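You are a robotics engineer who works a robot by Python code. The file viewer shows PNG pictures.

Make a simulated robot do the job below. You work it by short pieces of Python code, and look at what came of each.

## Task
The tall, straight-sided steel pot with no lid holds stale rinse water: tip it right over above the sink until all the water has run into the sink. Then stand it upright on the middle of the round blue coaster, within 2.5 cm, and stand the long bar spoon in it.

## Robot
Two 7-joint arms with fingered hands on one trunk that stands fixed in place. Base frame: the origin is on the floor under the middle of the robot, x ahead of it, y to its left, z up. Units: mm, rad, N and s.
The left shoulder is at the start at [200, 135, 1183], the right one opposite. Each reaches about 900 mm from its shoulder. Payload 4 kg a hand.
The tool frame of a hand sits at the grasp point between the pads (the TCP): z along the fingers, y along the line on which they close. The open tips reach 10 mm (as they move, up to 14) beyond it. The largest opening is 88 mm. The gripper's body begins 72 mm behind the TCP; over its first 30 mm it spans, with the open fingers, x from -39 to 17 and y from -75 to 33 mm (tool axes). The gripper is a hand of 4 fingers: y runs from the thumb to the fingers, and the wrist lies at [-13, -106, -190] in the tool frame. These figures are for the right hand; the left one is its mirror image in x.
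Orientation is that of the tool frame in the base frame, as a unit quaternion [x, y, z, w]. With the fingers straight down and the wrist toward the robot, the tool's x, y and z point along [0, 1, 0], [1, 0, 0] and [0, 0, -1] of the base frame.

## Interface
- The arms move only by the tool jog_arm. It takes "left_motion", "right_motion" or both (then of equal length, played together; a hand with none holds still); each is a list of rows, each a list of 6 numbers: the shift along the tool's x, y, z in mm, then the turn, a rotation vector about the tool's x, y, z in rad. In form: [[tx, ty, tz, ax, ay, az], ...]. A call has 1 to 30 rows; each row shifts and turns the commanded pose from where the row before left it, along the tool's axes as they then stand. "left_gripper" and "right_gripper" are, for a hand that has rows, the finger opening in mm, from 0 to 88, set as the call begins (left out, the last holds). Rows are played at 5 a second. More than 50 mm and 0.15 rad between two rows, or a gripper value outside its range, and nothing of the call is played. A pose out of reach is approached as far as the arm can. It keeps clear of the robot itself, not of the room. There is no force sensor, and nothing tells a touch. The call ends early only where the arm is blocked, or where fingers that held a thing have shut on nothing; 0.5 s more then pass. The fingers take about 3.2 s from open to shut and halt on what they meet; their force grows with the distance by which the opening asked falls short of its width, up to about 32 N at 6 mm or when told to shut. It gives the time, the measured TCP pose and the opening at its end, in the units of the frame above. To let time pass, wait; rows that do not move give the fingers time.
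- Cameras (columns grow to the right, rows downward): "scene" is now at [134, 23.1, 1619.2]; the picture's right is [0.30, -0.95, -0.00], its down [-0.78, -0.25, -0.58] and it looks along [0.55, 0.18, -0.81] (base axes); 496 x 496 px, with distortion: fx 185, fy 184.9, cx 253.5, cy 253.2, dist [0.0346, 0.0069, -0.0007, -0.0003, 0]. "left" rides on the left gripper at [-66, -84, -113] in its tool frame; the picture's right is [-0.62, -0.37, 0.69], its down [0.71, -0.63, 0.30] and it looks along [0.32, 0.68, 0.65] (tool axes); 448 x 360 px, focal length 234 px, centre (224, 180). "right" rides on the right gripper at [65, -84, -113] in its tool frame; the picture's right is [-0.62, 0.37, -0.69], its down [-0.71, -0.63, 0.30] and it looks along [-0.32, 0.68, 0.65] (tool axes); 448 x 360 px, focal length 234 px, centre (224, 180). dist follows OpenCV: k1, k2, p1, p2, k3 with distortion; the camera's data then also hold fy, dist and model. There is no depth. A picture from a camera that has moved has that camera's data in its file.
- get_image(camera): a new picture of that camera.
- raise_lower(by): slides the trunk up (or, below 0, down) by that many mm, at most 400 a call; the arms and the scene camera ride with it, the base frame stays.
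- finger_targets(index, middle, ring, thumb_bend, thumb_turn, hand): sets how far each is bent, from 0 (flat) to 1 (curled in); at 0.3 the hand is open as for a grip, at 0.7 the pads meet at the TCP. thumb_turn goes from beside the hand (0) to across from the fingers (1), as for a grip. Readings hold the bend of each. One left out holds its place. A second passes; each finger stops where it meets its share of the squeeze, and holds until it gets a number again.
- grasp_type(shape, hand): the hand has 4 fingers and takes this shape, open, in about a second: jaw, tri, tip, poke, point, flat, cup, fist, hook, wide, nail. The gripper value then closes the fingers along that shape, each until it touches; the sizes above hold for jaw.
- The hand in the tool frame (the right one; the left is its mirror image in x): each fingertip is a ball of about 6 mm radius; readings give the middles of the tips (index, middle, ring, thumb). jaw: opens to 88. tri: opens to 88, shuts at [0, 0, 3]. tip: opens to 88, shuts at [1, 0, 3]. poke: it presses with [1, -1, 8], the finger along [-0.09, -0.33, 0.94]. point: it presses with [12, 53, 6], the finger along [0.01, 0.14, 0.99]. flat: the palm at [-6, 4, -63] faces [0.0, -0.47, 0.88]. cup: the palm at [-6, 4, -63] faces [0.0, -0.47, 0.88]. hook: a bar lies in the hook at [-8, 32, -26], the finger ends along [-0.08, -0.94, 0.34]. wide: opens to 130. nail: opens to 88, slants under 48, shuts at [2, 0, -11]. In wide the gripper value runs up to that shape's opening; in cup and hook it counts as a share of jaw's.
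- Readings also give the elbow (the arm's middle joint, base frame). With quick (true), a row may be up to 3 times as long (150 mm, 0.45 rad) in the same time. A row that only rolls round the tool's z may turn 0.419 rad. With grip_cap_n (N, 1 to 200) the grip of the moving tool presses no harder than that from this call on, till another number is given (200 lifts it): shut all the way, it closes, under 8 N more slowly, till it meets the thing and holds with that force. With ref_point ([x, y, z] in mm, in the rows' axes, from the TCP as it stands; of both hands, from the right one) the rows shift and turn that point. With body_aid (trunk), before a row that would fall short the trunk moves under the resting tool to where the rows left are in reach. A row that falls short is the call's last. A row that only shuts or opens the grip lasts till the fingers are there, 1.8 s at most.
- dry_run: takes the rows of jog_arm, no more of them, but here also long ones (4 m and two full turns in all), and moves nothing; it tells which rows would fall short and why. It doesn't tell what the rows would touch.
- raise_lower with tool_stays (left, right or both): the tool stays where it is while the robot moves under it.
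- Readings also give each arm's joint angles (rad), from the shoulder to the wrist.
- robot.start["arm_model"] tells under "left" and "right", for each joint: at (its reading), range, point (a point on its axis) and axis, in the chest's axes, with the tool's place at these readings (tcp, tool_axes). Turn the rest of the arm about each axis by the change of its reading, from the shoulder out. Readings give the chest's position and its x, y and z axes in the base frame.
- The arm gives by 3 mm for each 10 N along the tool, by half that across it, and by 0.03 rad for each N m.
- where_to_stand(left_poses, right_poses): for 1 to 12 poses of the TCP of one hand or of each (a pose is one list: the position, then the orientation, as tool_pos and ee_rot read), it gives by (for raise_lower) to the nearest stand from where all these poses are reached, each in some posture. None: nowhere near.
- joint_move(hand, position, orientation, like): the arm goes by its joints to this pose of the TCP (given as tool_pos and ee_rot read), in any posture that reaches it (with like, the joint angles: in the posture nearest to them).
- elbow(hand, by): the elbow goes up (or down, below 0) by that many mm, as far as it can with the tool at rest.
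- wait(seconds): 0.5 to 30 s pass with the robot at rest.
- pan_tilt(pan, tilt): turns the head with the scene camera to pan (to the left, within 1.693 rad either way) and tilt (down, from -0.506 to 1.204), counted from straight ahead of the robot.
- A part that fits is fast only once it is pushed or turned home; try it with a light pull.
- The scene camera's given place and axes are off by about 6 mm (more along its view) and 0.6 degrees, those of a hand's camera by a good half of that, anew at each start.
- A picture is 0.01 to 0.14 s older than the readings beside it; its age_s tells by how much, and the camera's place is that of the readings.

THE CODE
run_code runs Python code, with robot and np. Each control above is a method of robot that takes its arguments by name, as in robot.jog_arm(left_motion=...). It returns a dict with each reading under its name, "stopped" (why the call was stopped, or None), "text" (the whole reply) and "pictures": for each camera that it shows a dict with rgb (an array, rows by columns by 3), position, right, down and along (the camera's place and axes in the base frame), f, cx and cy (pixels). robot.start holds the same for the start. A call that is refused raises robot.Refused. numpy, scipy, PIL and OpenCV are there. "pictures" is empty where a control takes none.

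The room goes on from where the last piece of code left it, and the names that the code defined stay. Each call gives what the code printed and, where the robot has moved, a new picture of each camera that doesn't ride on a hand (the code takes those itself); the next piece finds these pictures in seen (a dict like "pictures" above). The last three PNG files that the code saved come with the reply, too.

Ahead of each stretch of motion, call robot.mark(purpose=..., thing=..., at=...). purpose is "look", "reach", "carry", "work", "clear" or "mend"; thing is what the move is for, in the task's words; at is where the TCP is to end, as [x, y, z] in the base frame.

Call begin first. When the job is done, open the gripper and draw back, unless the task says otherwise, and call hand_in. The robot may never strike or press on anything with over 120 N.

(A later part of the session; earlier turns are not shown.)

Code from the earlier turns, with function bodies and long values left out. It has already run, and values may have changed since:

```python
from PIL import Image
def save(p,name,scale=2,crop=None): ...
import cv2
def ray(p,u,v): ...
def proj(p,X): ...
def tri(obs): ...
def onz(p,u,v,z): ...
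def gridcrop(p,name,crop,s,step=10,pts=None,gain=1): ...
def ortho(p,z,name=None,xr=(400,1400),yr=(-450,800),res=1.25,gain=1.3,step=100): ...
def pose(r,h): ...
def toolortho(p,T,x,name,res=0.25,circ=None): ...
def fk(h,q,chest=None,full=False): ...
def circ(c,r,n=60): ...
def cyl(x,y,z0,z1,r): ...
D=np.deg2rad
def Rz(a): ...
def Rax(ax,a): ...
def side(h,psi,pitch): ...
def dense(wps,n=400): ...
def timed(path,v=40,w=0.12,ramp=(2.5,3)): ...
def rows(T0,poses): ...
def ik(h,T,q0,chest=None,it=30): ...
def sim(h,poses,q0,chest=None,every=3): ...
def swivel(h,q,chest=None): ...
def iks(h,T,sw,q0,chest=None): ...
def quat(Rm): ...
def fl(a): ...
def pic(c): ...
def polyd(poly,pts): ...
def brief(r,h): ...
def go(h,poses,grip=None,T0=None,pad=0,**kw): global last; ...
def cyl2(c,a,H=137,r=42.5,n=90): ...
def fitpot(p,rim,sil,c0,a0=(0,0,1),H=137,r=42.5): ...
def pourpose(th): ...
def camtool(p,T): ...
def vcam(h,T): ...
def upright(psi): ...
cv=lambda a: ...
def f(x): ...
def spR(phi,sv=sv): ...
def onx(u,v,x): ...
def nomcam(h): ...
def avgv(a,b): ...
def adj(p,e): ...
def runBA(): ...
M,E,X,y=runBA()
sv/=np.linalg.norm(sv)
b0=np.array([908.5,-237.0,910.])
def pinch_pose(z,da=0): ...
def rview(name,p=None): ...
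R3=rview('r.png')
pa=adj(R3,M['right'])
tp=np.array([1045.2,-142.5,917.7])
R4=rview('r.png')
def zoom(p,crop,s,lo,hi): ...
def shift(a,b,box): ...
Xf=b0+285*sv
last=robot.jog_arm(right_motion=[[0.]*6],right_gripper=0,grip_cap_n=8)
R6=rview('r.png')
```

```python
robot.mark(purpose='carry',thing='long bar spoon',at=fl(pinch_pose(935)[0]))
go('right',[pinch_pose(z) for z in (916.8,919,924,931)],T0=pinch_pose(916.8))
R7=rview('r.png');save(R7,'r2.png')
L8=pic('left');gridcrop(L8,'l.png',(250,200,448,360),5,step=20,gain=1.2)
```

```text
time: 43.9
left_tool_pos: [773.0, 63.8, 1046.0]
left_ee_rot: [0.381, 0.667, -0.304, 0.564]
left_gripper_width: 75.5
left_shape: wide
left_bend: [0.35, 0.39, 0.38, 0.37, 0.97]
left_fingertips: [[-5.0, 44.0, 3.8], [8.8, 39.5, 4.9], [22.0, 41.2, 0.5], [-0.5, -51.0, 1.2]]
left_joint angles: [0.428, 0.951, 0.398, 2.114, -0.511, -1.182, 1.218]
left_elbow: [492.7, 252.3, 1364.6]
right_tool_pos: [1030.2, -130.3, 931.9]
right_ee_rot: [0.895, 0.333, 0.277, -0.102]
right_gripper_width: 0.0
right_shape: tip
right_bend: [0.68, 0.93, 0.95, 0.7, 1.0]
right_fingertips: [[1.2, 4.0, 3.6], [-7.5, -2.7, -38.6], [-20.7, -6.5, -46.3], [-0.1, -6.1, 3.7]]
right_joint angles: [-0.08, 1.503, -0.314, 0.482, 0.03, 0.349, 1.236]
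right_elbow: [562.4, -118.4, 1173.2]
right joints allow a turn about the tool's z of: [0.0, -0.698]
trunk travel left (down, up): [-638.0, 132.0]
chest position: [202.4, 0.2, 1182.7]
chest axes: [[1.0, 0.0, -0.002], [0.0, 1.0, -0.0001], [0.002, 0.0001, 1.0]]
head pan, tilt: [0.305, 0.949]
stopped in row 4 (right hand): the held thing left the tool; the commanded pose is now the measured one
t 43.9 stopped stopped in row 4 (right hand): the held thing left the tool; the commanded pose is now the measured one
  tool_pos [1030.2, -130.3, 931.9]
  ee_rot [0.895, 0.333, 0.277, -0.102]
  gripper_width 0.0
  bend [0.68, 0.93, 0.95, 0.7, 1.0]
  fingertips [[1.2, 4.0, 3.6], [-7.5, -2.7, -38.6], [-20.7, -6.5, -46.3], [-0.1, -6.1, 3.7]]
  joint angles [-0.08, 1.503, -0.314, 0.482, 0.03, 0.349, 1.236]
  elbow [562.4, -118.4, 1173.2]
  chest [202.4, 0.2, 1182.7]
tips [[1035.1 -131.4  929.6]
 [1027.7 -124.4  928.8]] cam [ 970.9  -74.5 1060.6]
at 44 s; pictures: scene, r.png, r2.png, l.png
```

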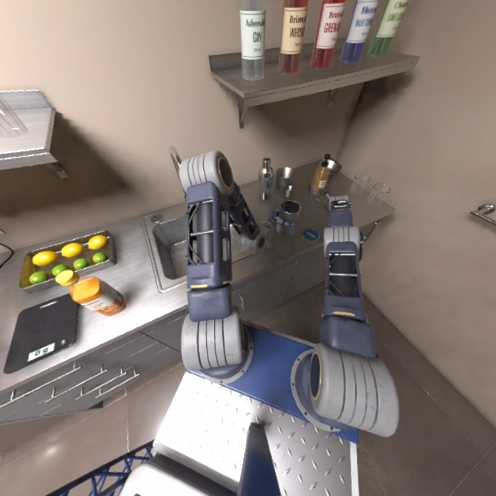

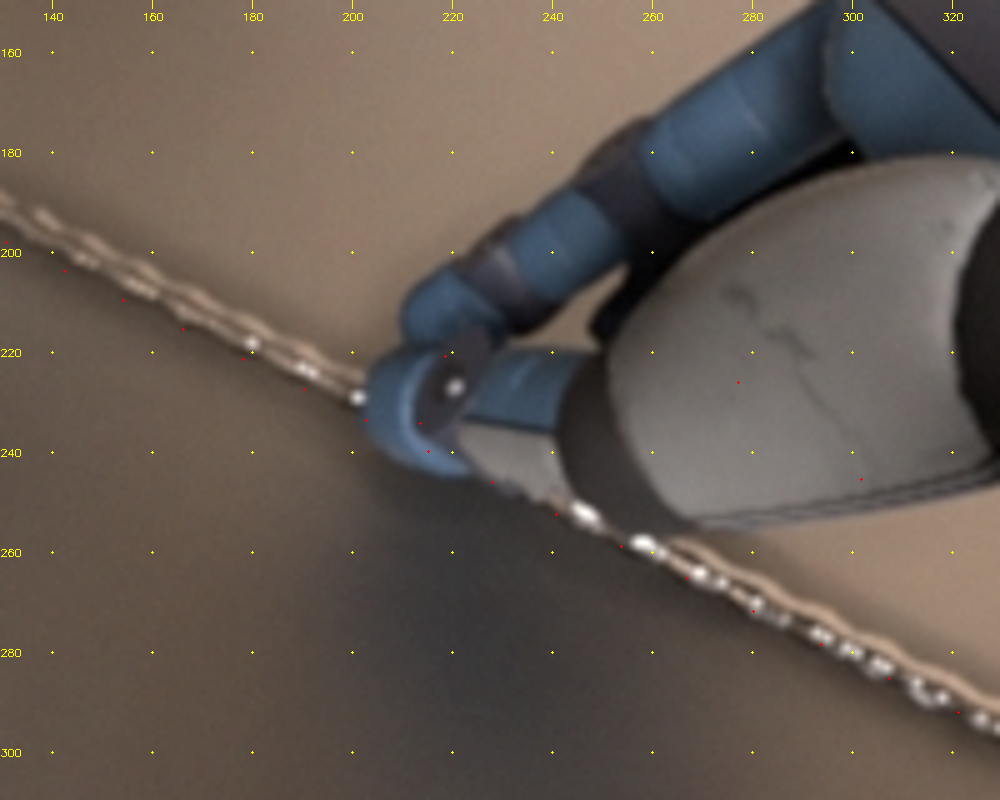

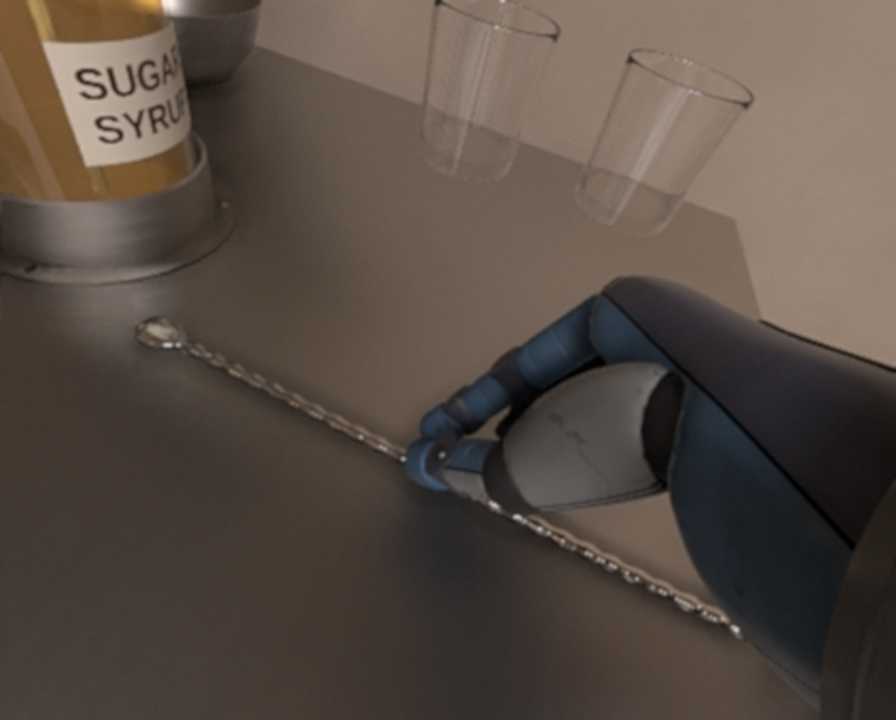

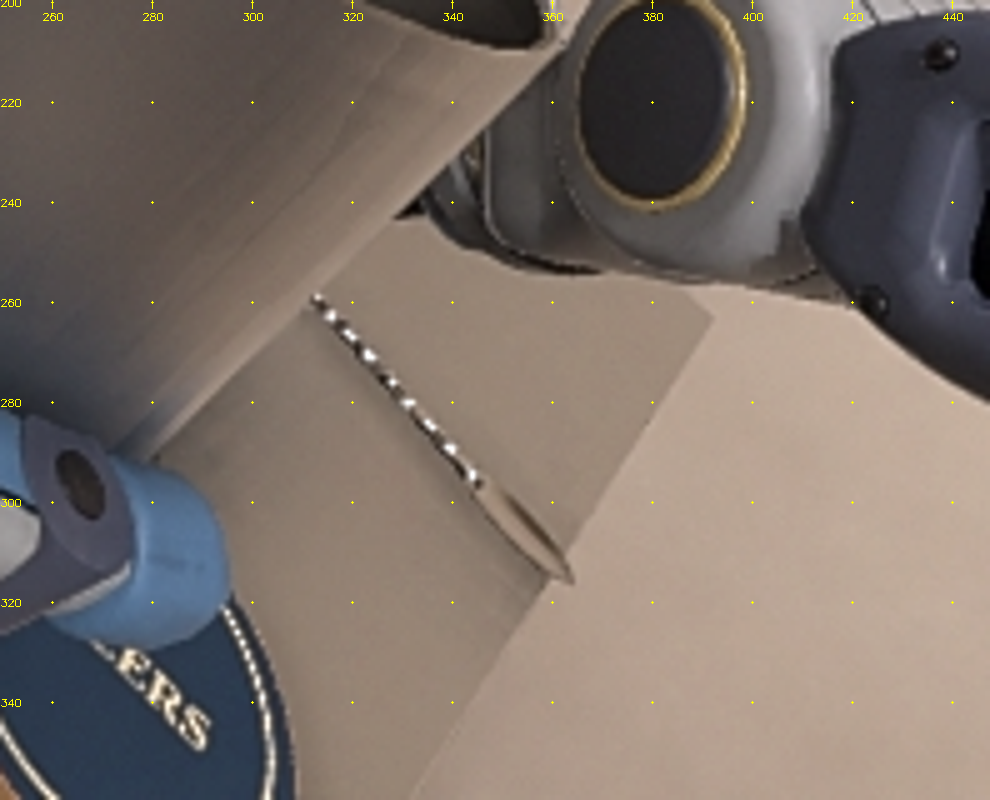

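```python
pa=adj(R7,M['right'])
for z in (911,913,915):
    A=onz(pa,96,175,z);B=onz(pa,366,314.5,z);print(z,A.round(1),B.round(1),onz(pa,67.5,161,z).round(1),onz(adj(L8,M['left']+E['L6']),313,259.3,z).round(1))
A=onz(pa,96,175,913);B=onz(pa,366,314.5,913);sv=(A-B)/np.linalg.norm(A-B);far=onz(pa,67.5,161,913)
b0=B+((np.array([907,-235,913])-B)@sv)*sv;print(b0,sv,(far-b0)@sv)
Rs=spR(21,sv);gp=b0+136*sv
def nail_pose(z,da=0): return (np.r_[gp[:2],z]+da*Rs[:,1]-Rs@[2,0,-11],Rs)
TR=pose(last,'right')
for s_ in (125,130,136,142):
    gp=b0+s_*sv;print(s_,np.linalg.norm(nail_pose(916)[0]+Rs@[-13,-106,-190]-[201,-135,1183]),robot.dry_run(right_motion=rows(TR,timed(dense([TR,nail_pose(930),nail_pose(915)]),v=15)))['text'])
```

```text
911 [1112.6  -66.6  911. ] [ 946.9 -203.   911. ] [1132.5  -49.5  911. ] [ 992.5 -167.6  911. ]
913 [1110.7  -66.7  913. ] [ 947.2 -201.2  913. ] [1130.4  -49.8  913. ] [ 989.4 -165.1  913. ]
915 [1108.8  -66.7  915. ] [ 947.5 -199.4  915. ] [1128.2  -50.   915. ] [ 986.2 -162.6  915. ]
[ 906.65483098 -234.5805271   913.        ] [0.77218243 0.63540089 0.        ] 290.1923299324501
125 682.7488275732395 every row is in reach
right fingertips at the last pose, as now bent (base frame): [[1010.0, -157.0, 901.0], [987.0, -166.0, 938.0], [974.0, -173.0, 940.0], [1002.0, -150.0, 901.0]]
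130 686.626283303704 right hand would fall short: row 6 (row 6: the arm is stretched; short by 7.0 mm and 0.0 rad; the last pose is in reach with the trunk moved by -50.0 mm; with body_aid the robot looks for a place from which the rows are in reach)
right fingertips at the last pose, as now bent (base frame): [[1013.0, -153.0, 901.0], [991.0, -163.0, 938.0], [977.0, -170.0, 939.0], [1006.0, -146.0, 901.0]]
136 691.2982587627781 right hand would fall short: row 4 (row 4: the arm is stretched; short by 8.0 mm and 0.035 rad; the last pose is in reach with the trunk moved by -100.0 mm; with body_aid the robot looks for a place from which the rows are in reach)
right fingertips at the last pose, as now bent (base frame): [[1018.0, -150.0, 901.0], [996.0, -159.0, 938.0], [982.0, -166.0, 940.0], [1011.0, -143.0, 901.0]]
142 695.9905977909754 right hand would fall short: row 3, 4 (row 3: the arm is stretched; short by 4.0 mm and 0.035 rad; no clear posture reaches the last pose from here; with body_aid the robot looks for a place from which the rows are in reach)
right fingertips at the last pose, as now bent (base frame): [[1023.0, -146.0, 901.0], [1000.0, -155.0, 938.0], [987.0, -163.0, 940.0], [1015.0, -139.0, 901.0]]
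at 44 s; pictures: scene
```

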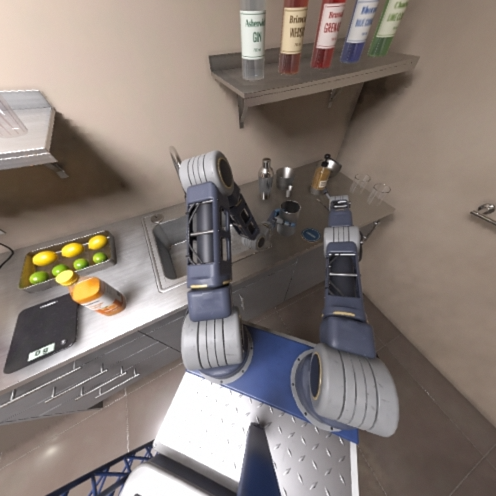

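```python
Rs=spR(18,sv);gp=b0+112*sv
TR=pose(last,'right')
print(np.linalg.norm(nail_pose(916)[0]+Rs@[-13,-106,-190]-[201,-135,1183]),robot.dry_run(right_motion=rows(TR,timed(dense([TR,nail_pose(930),nail_pose(913)]),v=15)))['text'])
robot.mark(purpose='mend',thing='long bar spoon',at=fl(nail_pose(917)[0]))
last=robot.grasp_type(shape='nail',hand='right');brief(last,'right')
ps=timed(dense([TR,nail_pose(938)]),v=8,w=0.035);print(len(ps),nail_pose(938)[0])
go('right',ps,grip=17,T0=TR)
def rview(name,p=None):
    p=p or pic('right');t,Rm=pose(last,'right');pa=adj(p,M['right'])
    tp=np.array(last['right_fingertips'])@Rm.T+t;print('tips',tp.round(1),'cam',p['position'])
    gridcrop(pa,name,(130,150,330,310),5,step=20,gain=1.4,pts=np.vstack([tp,[b0+s*sv for s in range(2,291,10)]]));return p
R8=rview('r.png');save(R8,'r2.png')
L9=pic('left');gridcrop(L9,'l.png',(250,200,448,360),5,step=20,gain=1.2)
```

```text
678.7382752955787 every row is in reach
right fingertips at the last pose, as now bent (base frame): [[999.0, -165.0, 899.0], [978.0, -173.0, 937.0], [964.0, -181.0, 939.0], [992.0, -158.0, 899.0]]
t 44.8 stopped None
  tool_pos [1030.2, -130.3, 931.9]
  ee_rot [0.895, 0.333, 0.277, -0.102]
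  gripper_width 78.4
  bend [0.34, 0.93, 0.95, 0.35, 0.98]
  fingertips [[0.5, 43.9, 4.8], [-7.4, -3.8, -39.9], [-20.6, -5.9, -47.3], [-0.2, -48.7, 2.1]]
  joint angles [-0.08, 1.503, -0.316, 0.482, 0.03, 0.349, 1.236]
  elbow [562.0, -117.0, 1171.1]
  chest [202.4, 0.2, 1182.7]
11 [ 994.29527733 -162.46438502  926.92034433]
t 47.7 stopped None
  tool_pos [995.2, -163.4, 926.7]
  ee_rot [0.93, 0.333, 0.149, -0.054]
  gripper_width 17.4
  bend [0.72, 0.93, 0.95, 0.5, 1.0]
  fingertips [[2.5, 15.3, -10.4], [-8.2, -2.4, -40.8], [-20.6, -5.9, -47.3], [2.7, -15.4, -10.4]]
  joint angles [-0.108, 1.454, -0.396, 0.534, -0.038, 0.574, 1.196]
  elbow [562.0, -107.8, 1189.5]
  chest [202.4, 0.2, 1182.7]
tips [[1004.2 -175.8  937.3]
 [ 977.8 -174.6  962.9]
 [ 964.9 -180.7  965.2]
 [ 984.9 -151.9  937.4]] cam [ 965.2  -81.9 1055.2]
at 48 s; pictures: scene, r.png, r2.png, l.png
```

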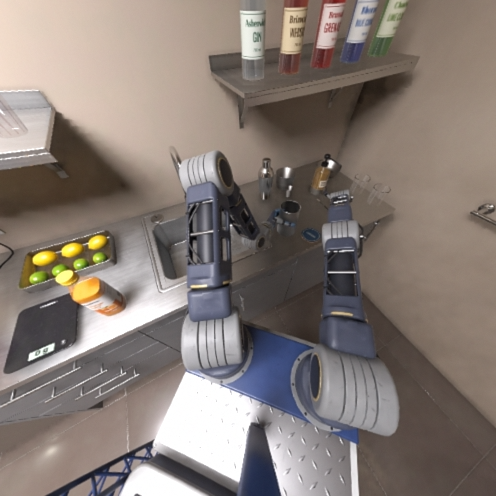

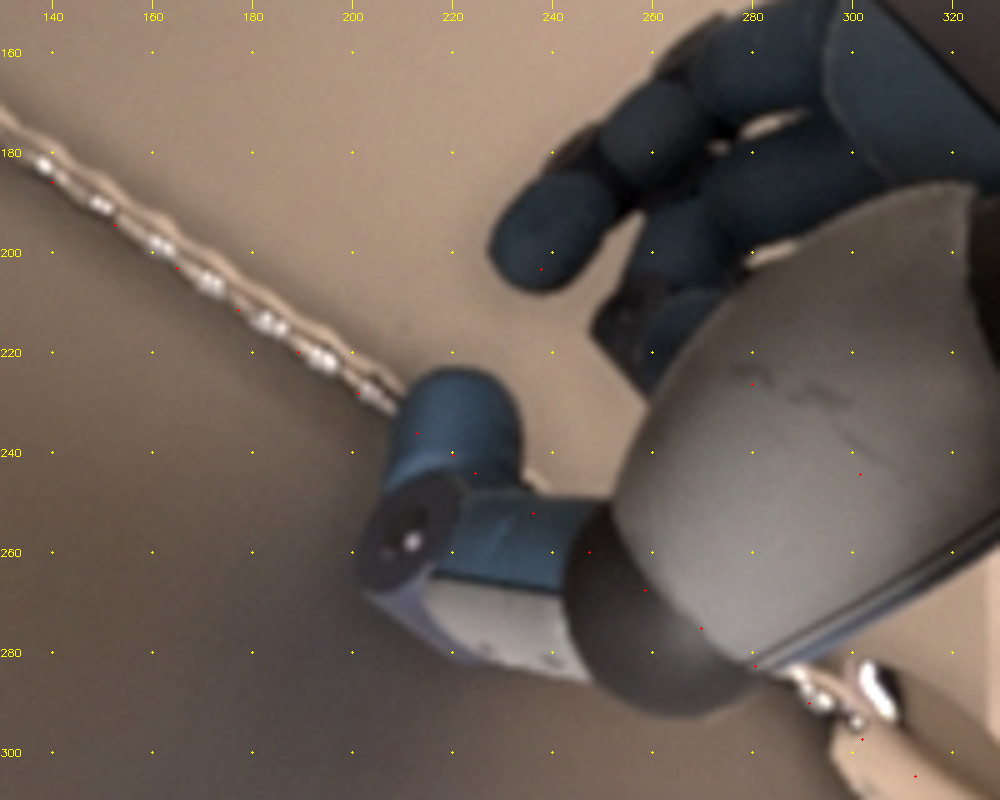

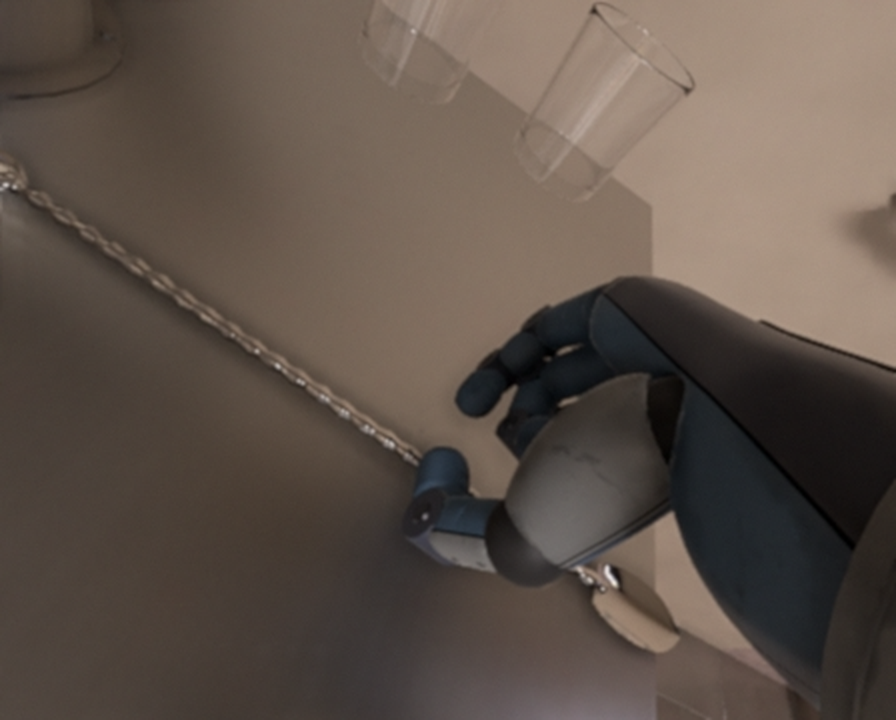

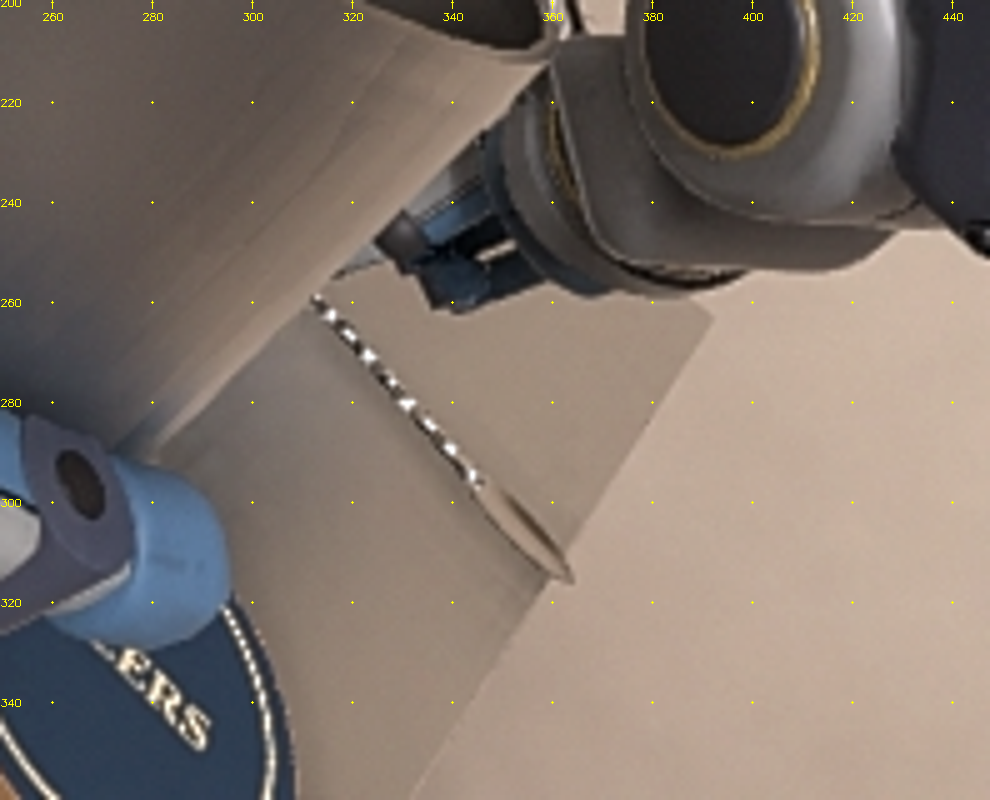

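```python
zc=920.5
go('right',timed(dense([nail_pose(938),nail_pose(zc,1.5)]),v=7),T0=nail_pose(938))
R9=rview('r.png')
L9=pic('left');gridcrop(L9,'l.png',(290,225,370,295),12,step=20,gain=1.4)
```

```text
t 49.4 stopped None
  tool_pos [996.4, -164.3, 909.7]
  ee_rot [0.929, 0.335, 0.149, -0.054]
  gripper_width 17.4
  bend [0.72, 0.93, 0.95, 0.5, 1.0]
  fingertips [[2.5, 15.3, -10.4], [-8.2, -2.4, -40.8], [-20.6, -5.9, -47.3], [2.7, -15.4, -10.4]]
  joint angles [-0.096, 1.506, -0.4, 0.468, -0.038, 0.586, 1.204]
  elbow [561.3, -112.9, 1171.8]
  chest [202.4, 0.2, 1182.7]
tips [[1005.5 -176.6  920.4]
 [ 979.1 -175.6  945.9]
 [ 966.2 -181.7  948.2]
 [ 986.  -152.9  920.4]] cam [ 965.3  -82.8 1037.7]
at 49 s; pictures: scene, r.png, l.png
```

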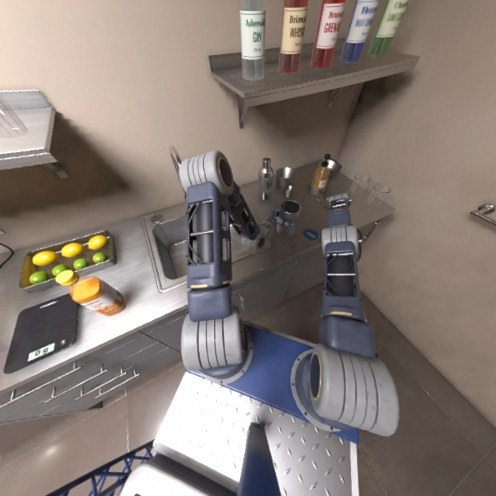

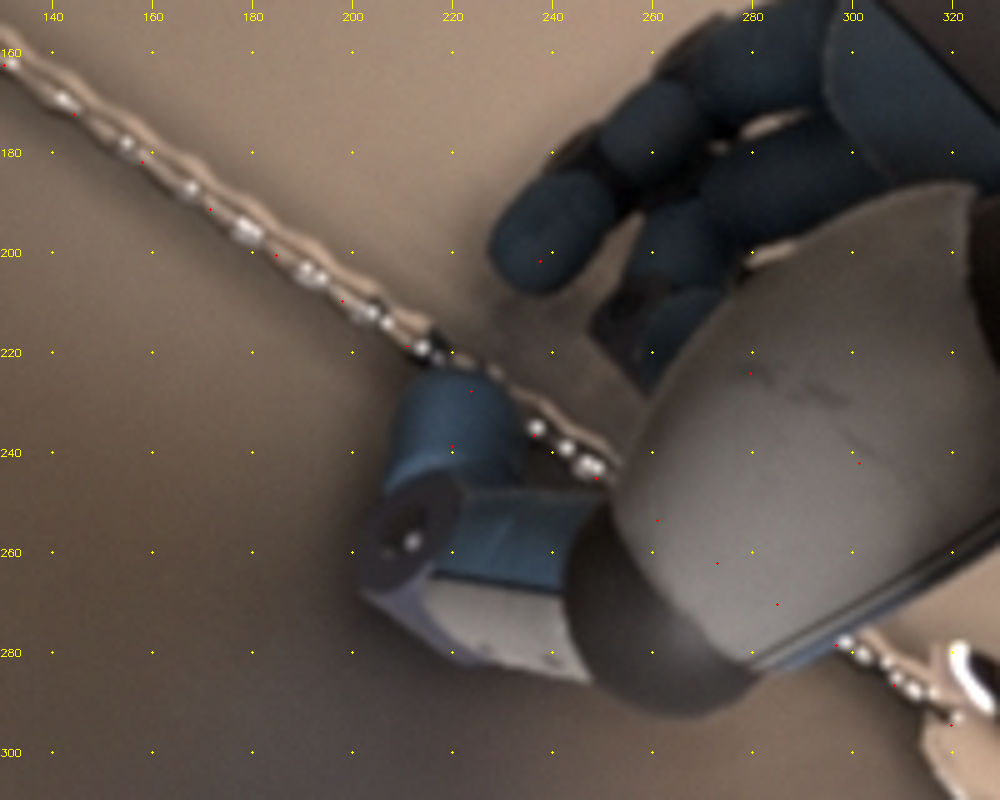

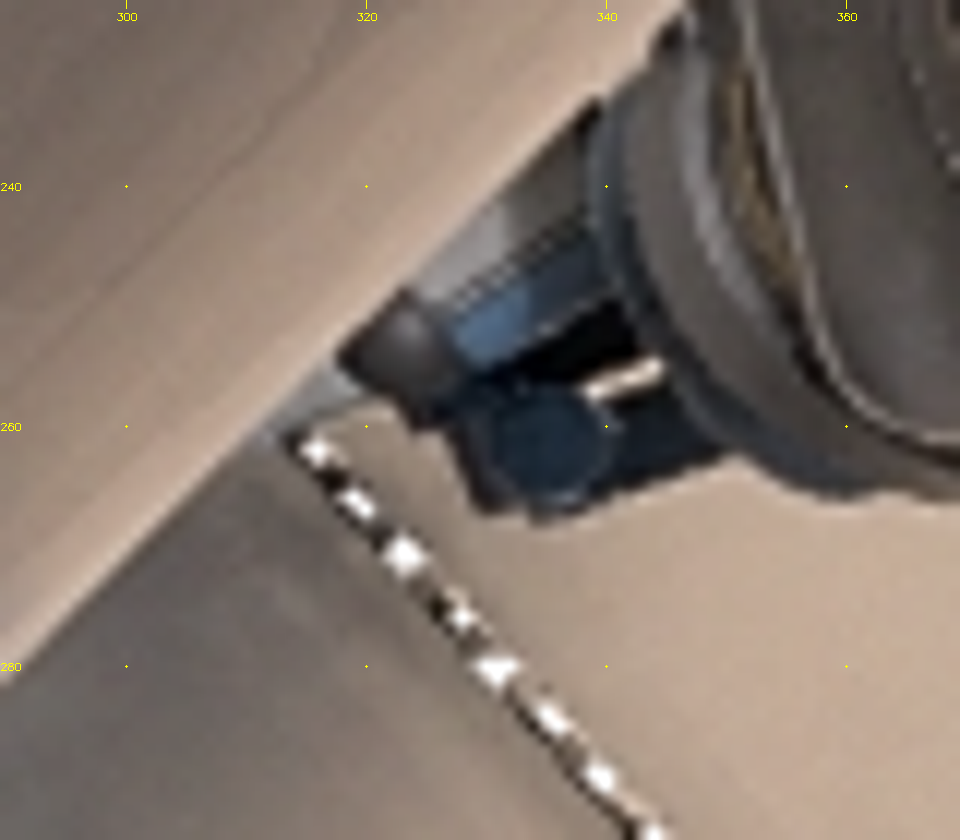

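```python
f0=np.array(last['right_fingertips'])
for k in range(4):
    last=robot.jog_arm(right_motion=rows(nail_pose(zc,1.5),[nail_pose(zc-2,1.5)]));zc-=2
    f=np.array(last['right_fingertips']);p=pic('right')
    sh=[shift(R9,p,b) for b in ((222,180,256,212),(200,240,236,280))]
    print(zc,last['right_tool_pos'],f[[0,3]].tolist(),last['right_bend'],sh)
    if max(np.linalg.norm(s[0]) for s in sh)>0.7: break
R10=rview('r.png')
```

```text
918.5 [996.9, -164.4, 906.9] [[2.5, 15.3, -10.4], [2.7, -15.4, -10.4]] [0.72, 0.93, 0.95, 0.5, 1.0] [(array([0.125, 0.   ]), 0.99), (array([0., 0.]), 1.0)]
916.5 [996.6, -164.1, 905.2] [[2.5, 15.3, -10.4], [2.5, -15.2, -12.1]] [0.72, 0.93, 0.95, 0.5, 1.0] [(array([ 0.25 , -0.125]), 0.98), (array([ 0.   , -0.125]), 0.99)]
914.5 [996.7, -164.3, 904.8] [[1.7, 14.6, -11.9], [2.5, -15.2, -12.1]] [0.72, 0.93, 0.95, 0.5, 1.0] [(array([ 0.25 , -0.125]), 0.97), (array([-0.25, -0.25]), 0.99)]
912.5 [997.0, -164.4, 904.8] [[1.7, 14.6, -11.9], [2.5, -15.2, -12.1]] [0.72, 0.93, 0.95, 0.5, 1.0] [(array([0.25, 0.  ]), 0.97), (array([-0.375,  0.   ]), 0.99)]
tips [[1004.7 -177.   916.6]
 [ 979.7 -175.7  941. ]
 [ 966.8 -181.8  943.3]
 [ 986.2 -153.6  917.1]] cam [ 965.   -83.5 1030.7]
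at 52 s; pictures: scene, r.png
```

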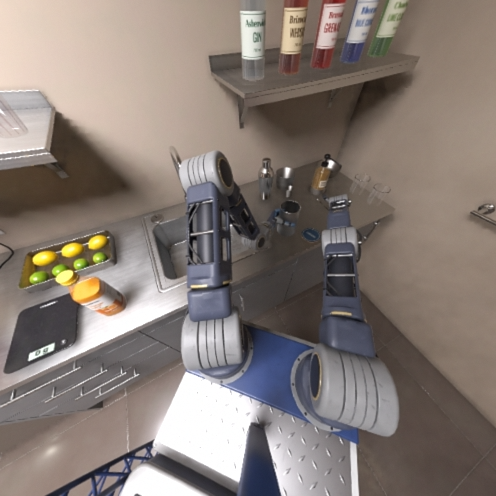

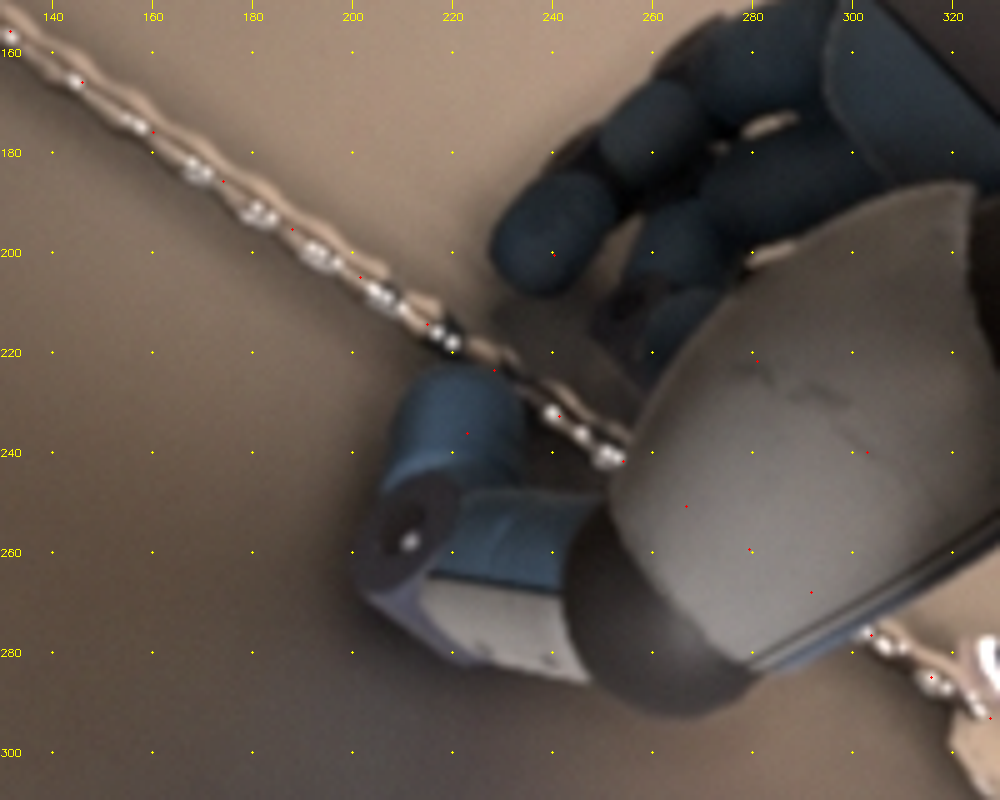

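```python
last=robot.jog_arm(right_motion=rows(nail_pose(zc,1.5),[nail_pose(zc+2,1.5)])+[[0.]*6]*7,right_gripper=0,grip_cap_n=5);zc+=2;brief(last,'right')
R11=rview('r.png');save(R11,'r2.png')
```

```text
t 54.5 stopped None
  tool_pos [996.0, -166.3, 905.4]
  ee_rot [0.929, 0.334, 0.149, -0.054]
  gripper_width 0.3
  bend [0.76, 0.98, 0.99, 0.5, 1.0]
  fingertips [[3.8, 3.2, -10.6], [-7.4, -3.2, -46.1], [-20.1, -4.5, -51.3], [2.0, -8.9, -12.5]]
  joint angles [-0.091, 1.525, -0.401, 0.445, -0.038, 0.59, 1.208]
  elbow [562.4, -116.5, 1163.1]
  chest [202.2, 0.2, 1182.7]
tips [[ 998.3 -168.6  916.7]
 [ 977.4 -177.5  946.9]
 [ 966.1 -185.2  947.8]
 [ 988.8 -160.7  917.9]] cam [ 964.8  -83.8 1031.3]
at 54 s; pictures: scene, r.png, r2.png
```

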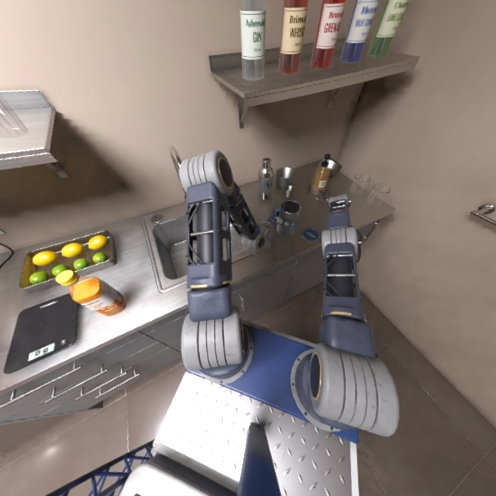

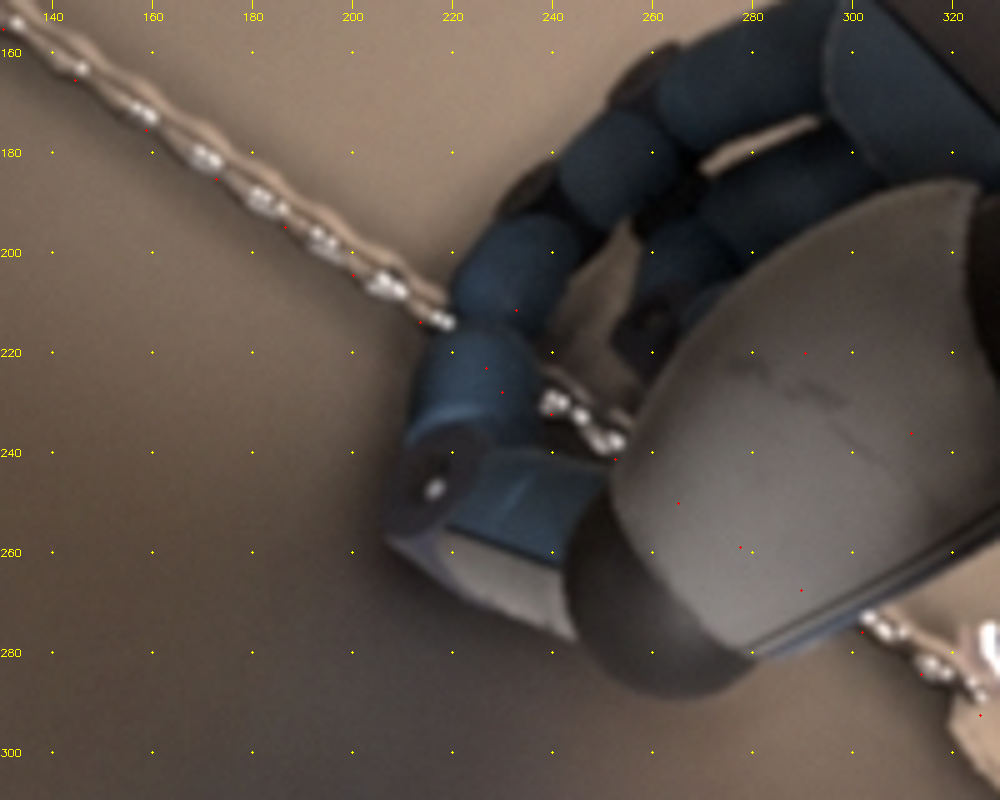

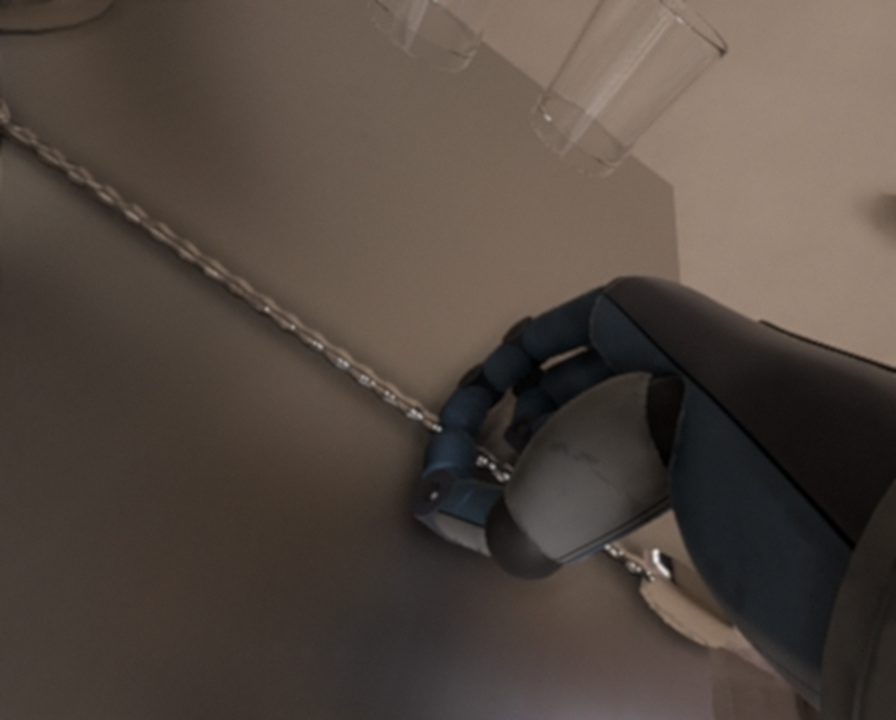

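```python
robot.mark(purpose='carry',thing='long bar spoon',at=fl(nail_pose(936,1.5)[0]))
go('right',[nail_pose(z,1.5) for z in (920,928,936)],T0=nail_pose(zc,1.5));zc=936
R12=rview('r.png');save(R12,'r2.png')
L10=pic('left');gridcrop(L10,'l.png',(250,200,448,360),5,step=20,gain=1.2)
```

```text
t 55.8 stopped None
  tool_pos [995.4, -163.3, 925.7]
  ee_rot [0.929, 0.334, 0.148, -0.054]
  gripper_width 0.0
  bend [0.76, 0.98, 0.99, 0.5, 1.0]
  fingertips [[3.9, 3.4, -10.0], [-7.4, -3.2, -46.1], [-20.1, -4.5, -51.3], [2.0, -8.9, -12.5]]
  joint angles [-0.105, 1.463, -0.396, 0.517, -0.038, 0.581, 1.194]
  elbow [560.3, -111.5, 1188.5]
  chest [202.4, 0.2, 1182.7]
tips [[ 998.  -165.6  936.4]
 [ 976.9 -174.5  967.2]
 [ 965.5 -182.2  968.2]
 [ 988.2 -157.7  938.2]] cam [ 965.2  -81.8 1051.7]
at 56 s; pictures: scene, r.png, r2.png, l.png
```

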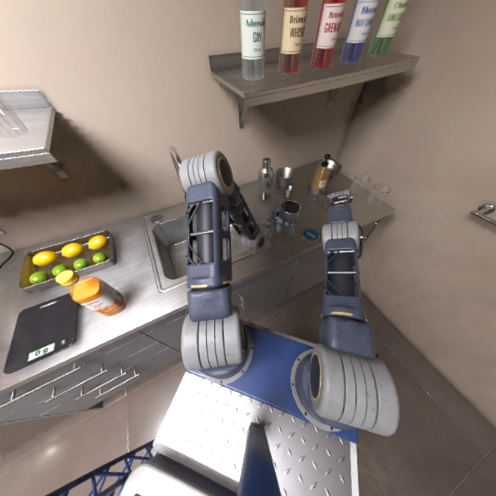

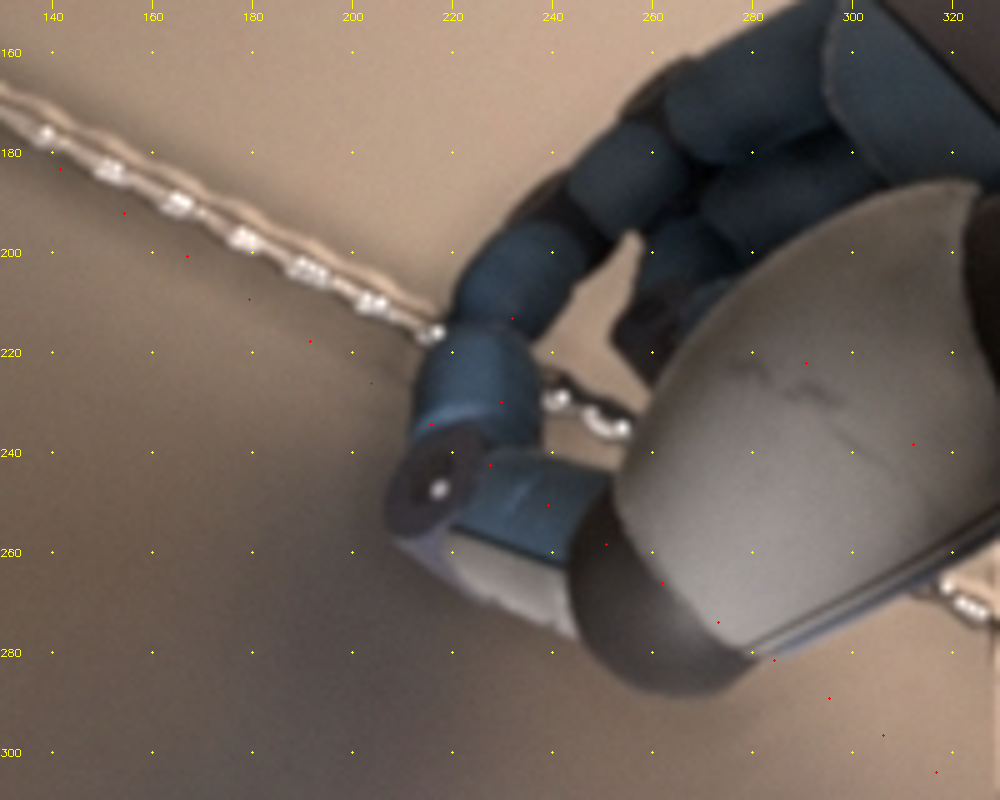

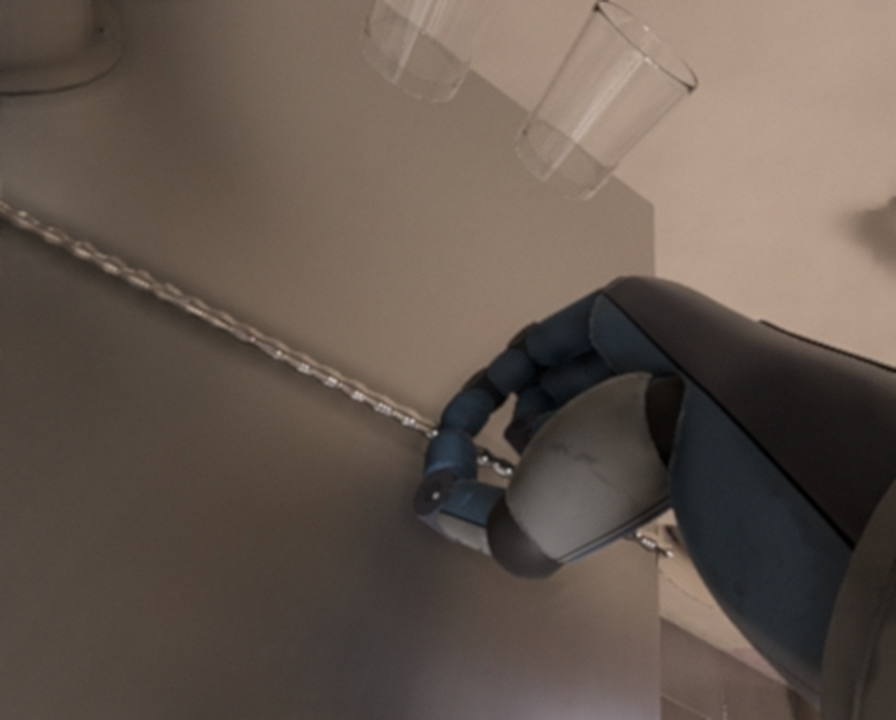

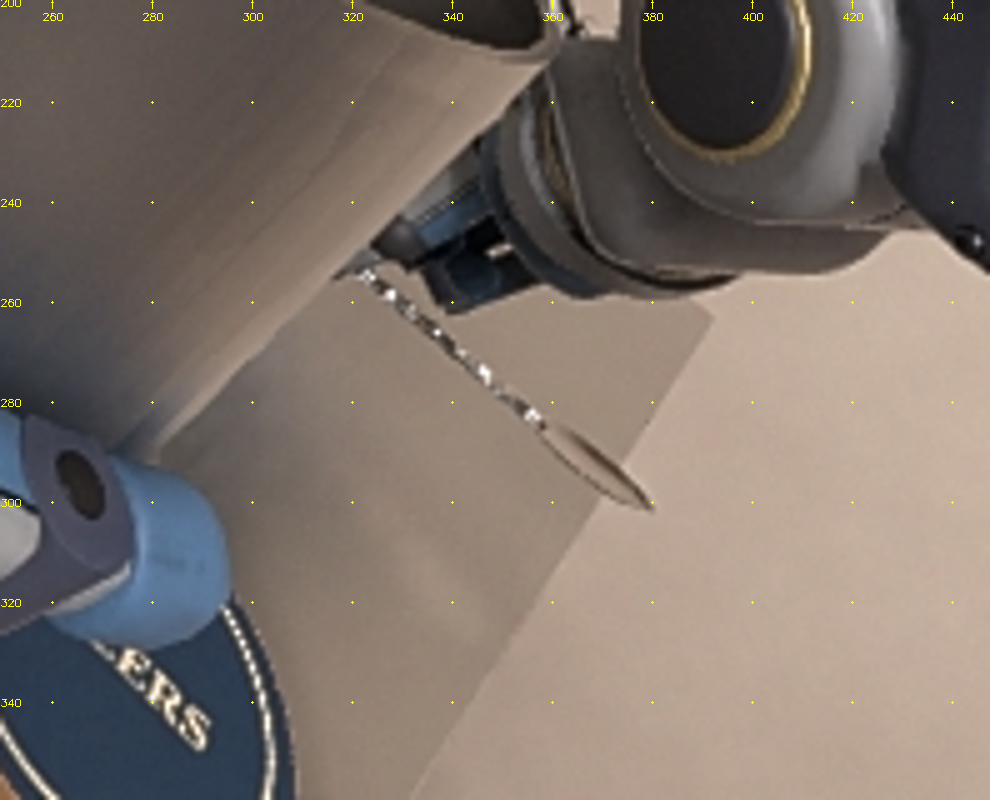

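```python
T0=nail_pose(zc,1.5)
beta=78;sv=np.array([np.cos(D(beta)),np.sin(D(beta)),0]);b0=np.array([922,-224,912.]);Rs=spR(15,sv);gp=b0+112*sv
ps=timed(dense([T0,nail_pose(918.5)]),v=8,w=0.055,ramp=(3,3))
dr=robot.dry_run(right_motion=rows(T0,ps));print(len(ps),dr['text'])
if 'every row' in dr['text']:
    robot.mark(purpose='carry',thing='long bar spoon, its handle swung into reach',at=fl(ps[-1][0]))
    go('right',ps,T0=T0);zc=918.5
    R13=rview('r.png');save(R13,'r2.png')
    L11=pic('left');gridcrop(L11,'l.png',(100,60,448,360),3,step=20,gain=1.2)
```

```text
16 every row is in reach
right fingertips at the last pose, as now bent (base frame): [[950.0, -115.0, 918.0], [939.0, -132.0, 950.0], [934.0, -147.0, 953.0], [937.0, -114.0, 920.0]]
t 59.5 stopped None
  tool_pos [946.8, -114.5, 908.8]
  ee_rot [0.771, 0.623, 0.102, -0.084]
  gripper_width 0.0
  bend [0.76, 0.98, 0.99, 0.5, 1.0]
  fingertips [[3.8, 3.3, -10.9], [-6.4, -2.6, -45.3], [-20.1, -4.5, -51.3], [2.0, -8.9, -12.5]]
  joint angles [0.126, 1.267, 0.218, 0.983, -0.206, 0.229, 0.354]
  elbow [552.9, -171.2, 1256.5]
  chest [202.4, 0.1, 1182.7]
tips [[ 950.2 -114.4  920.3]
 [ 940.6 -131.6  950.8]
 [ 935.6 -145.7  953.1]
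 [ 937.8 -114.   921.4]] cam [ 873.7  -64.7 1033.1]
at 60 s; pictures: scene, r.png, r2.png, l.png
```

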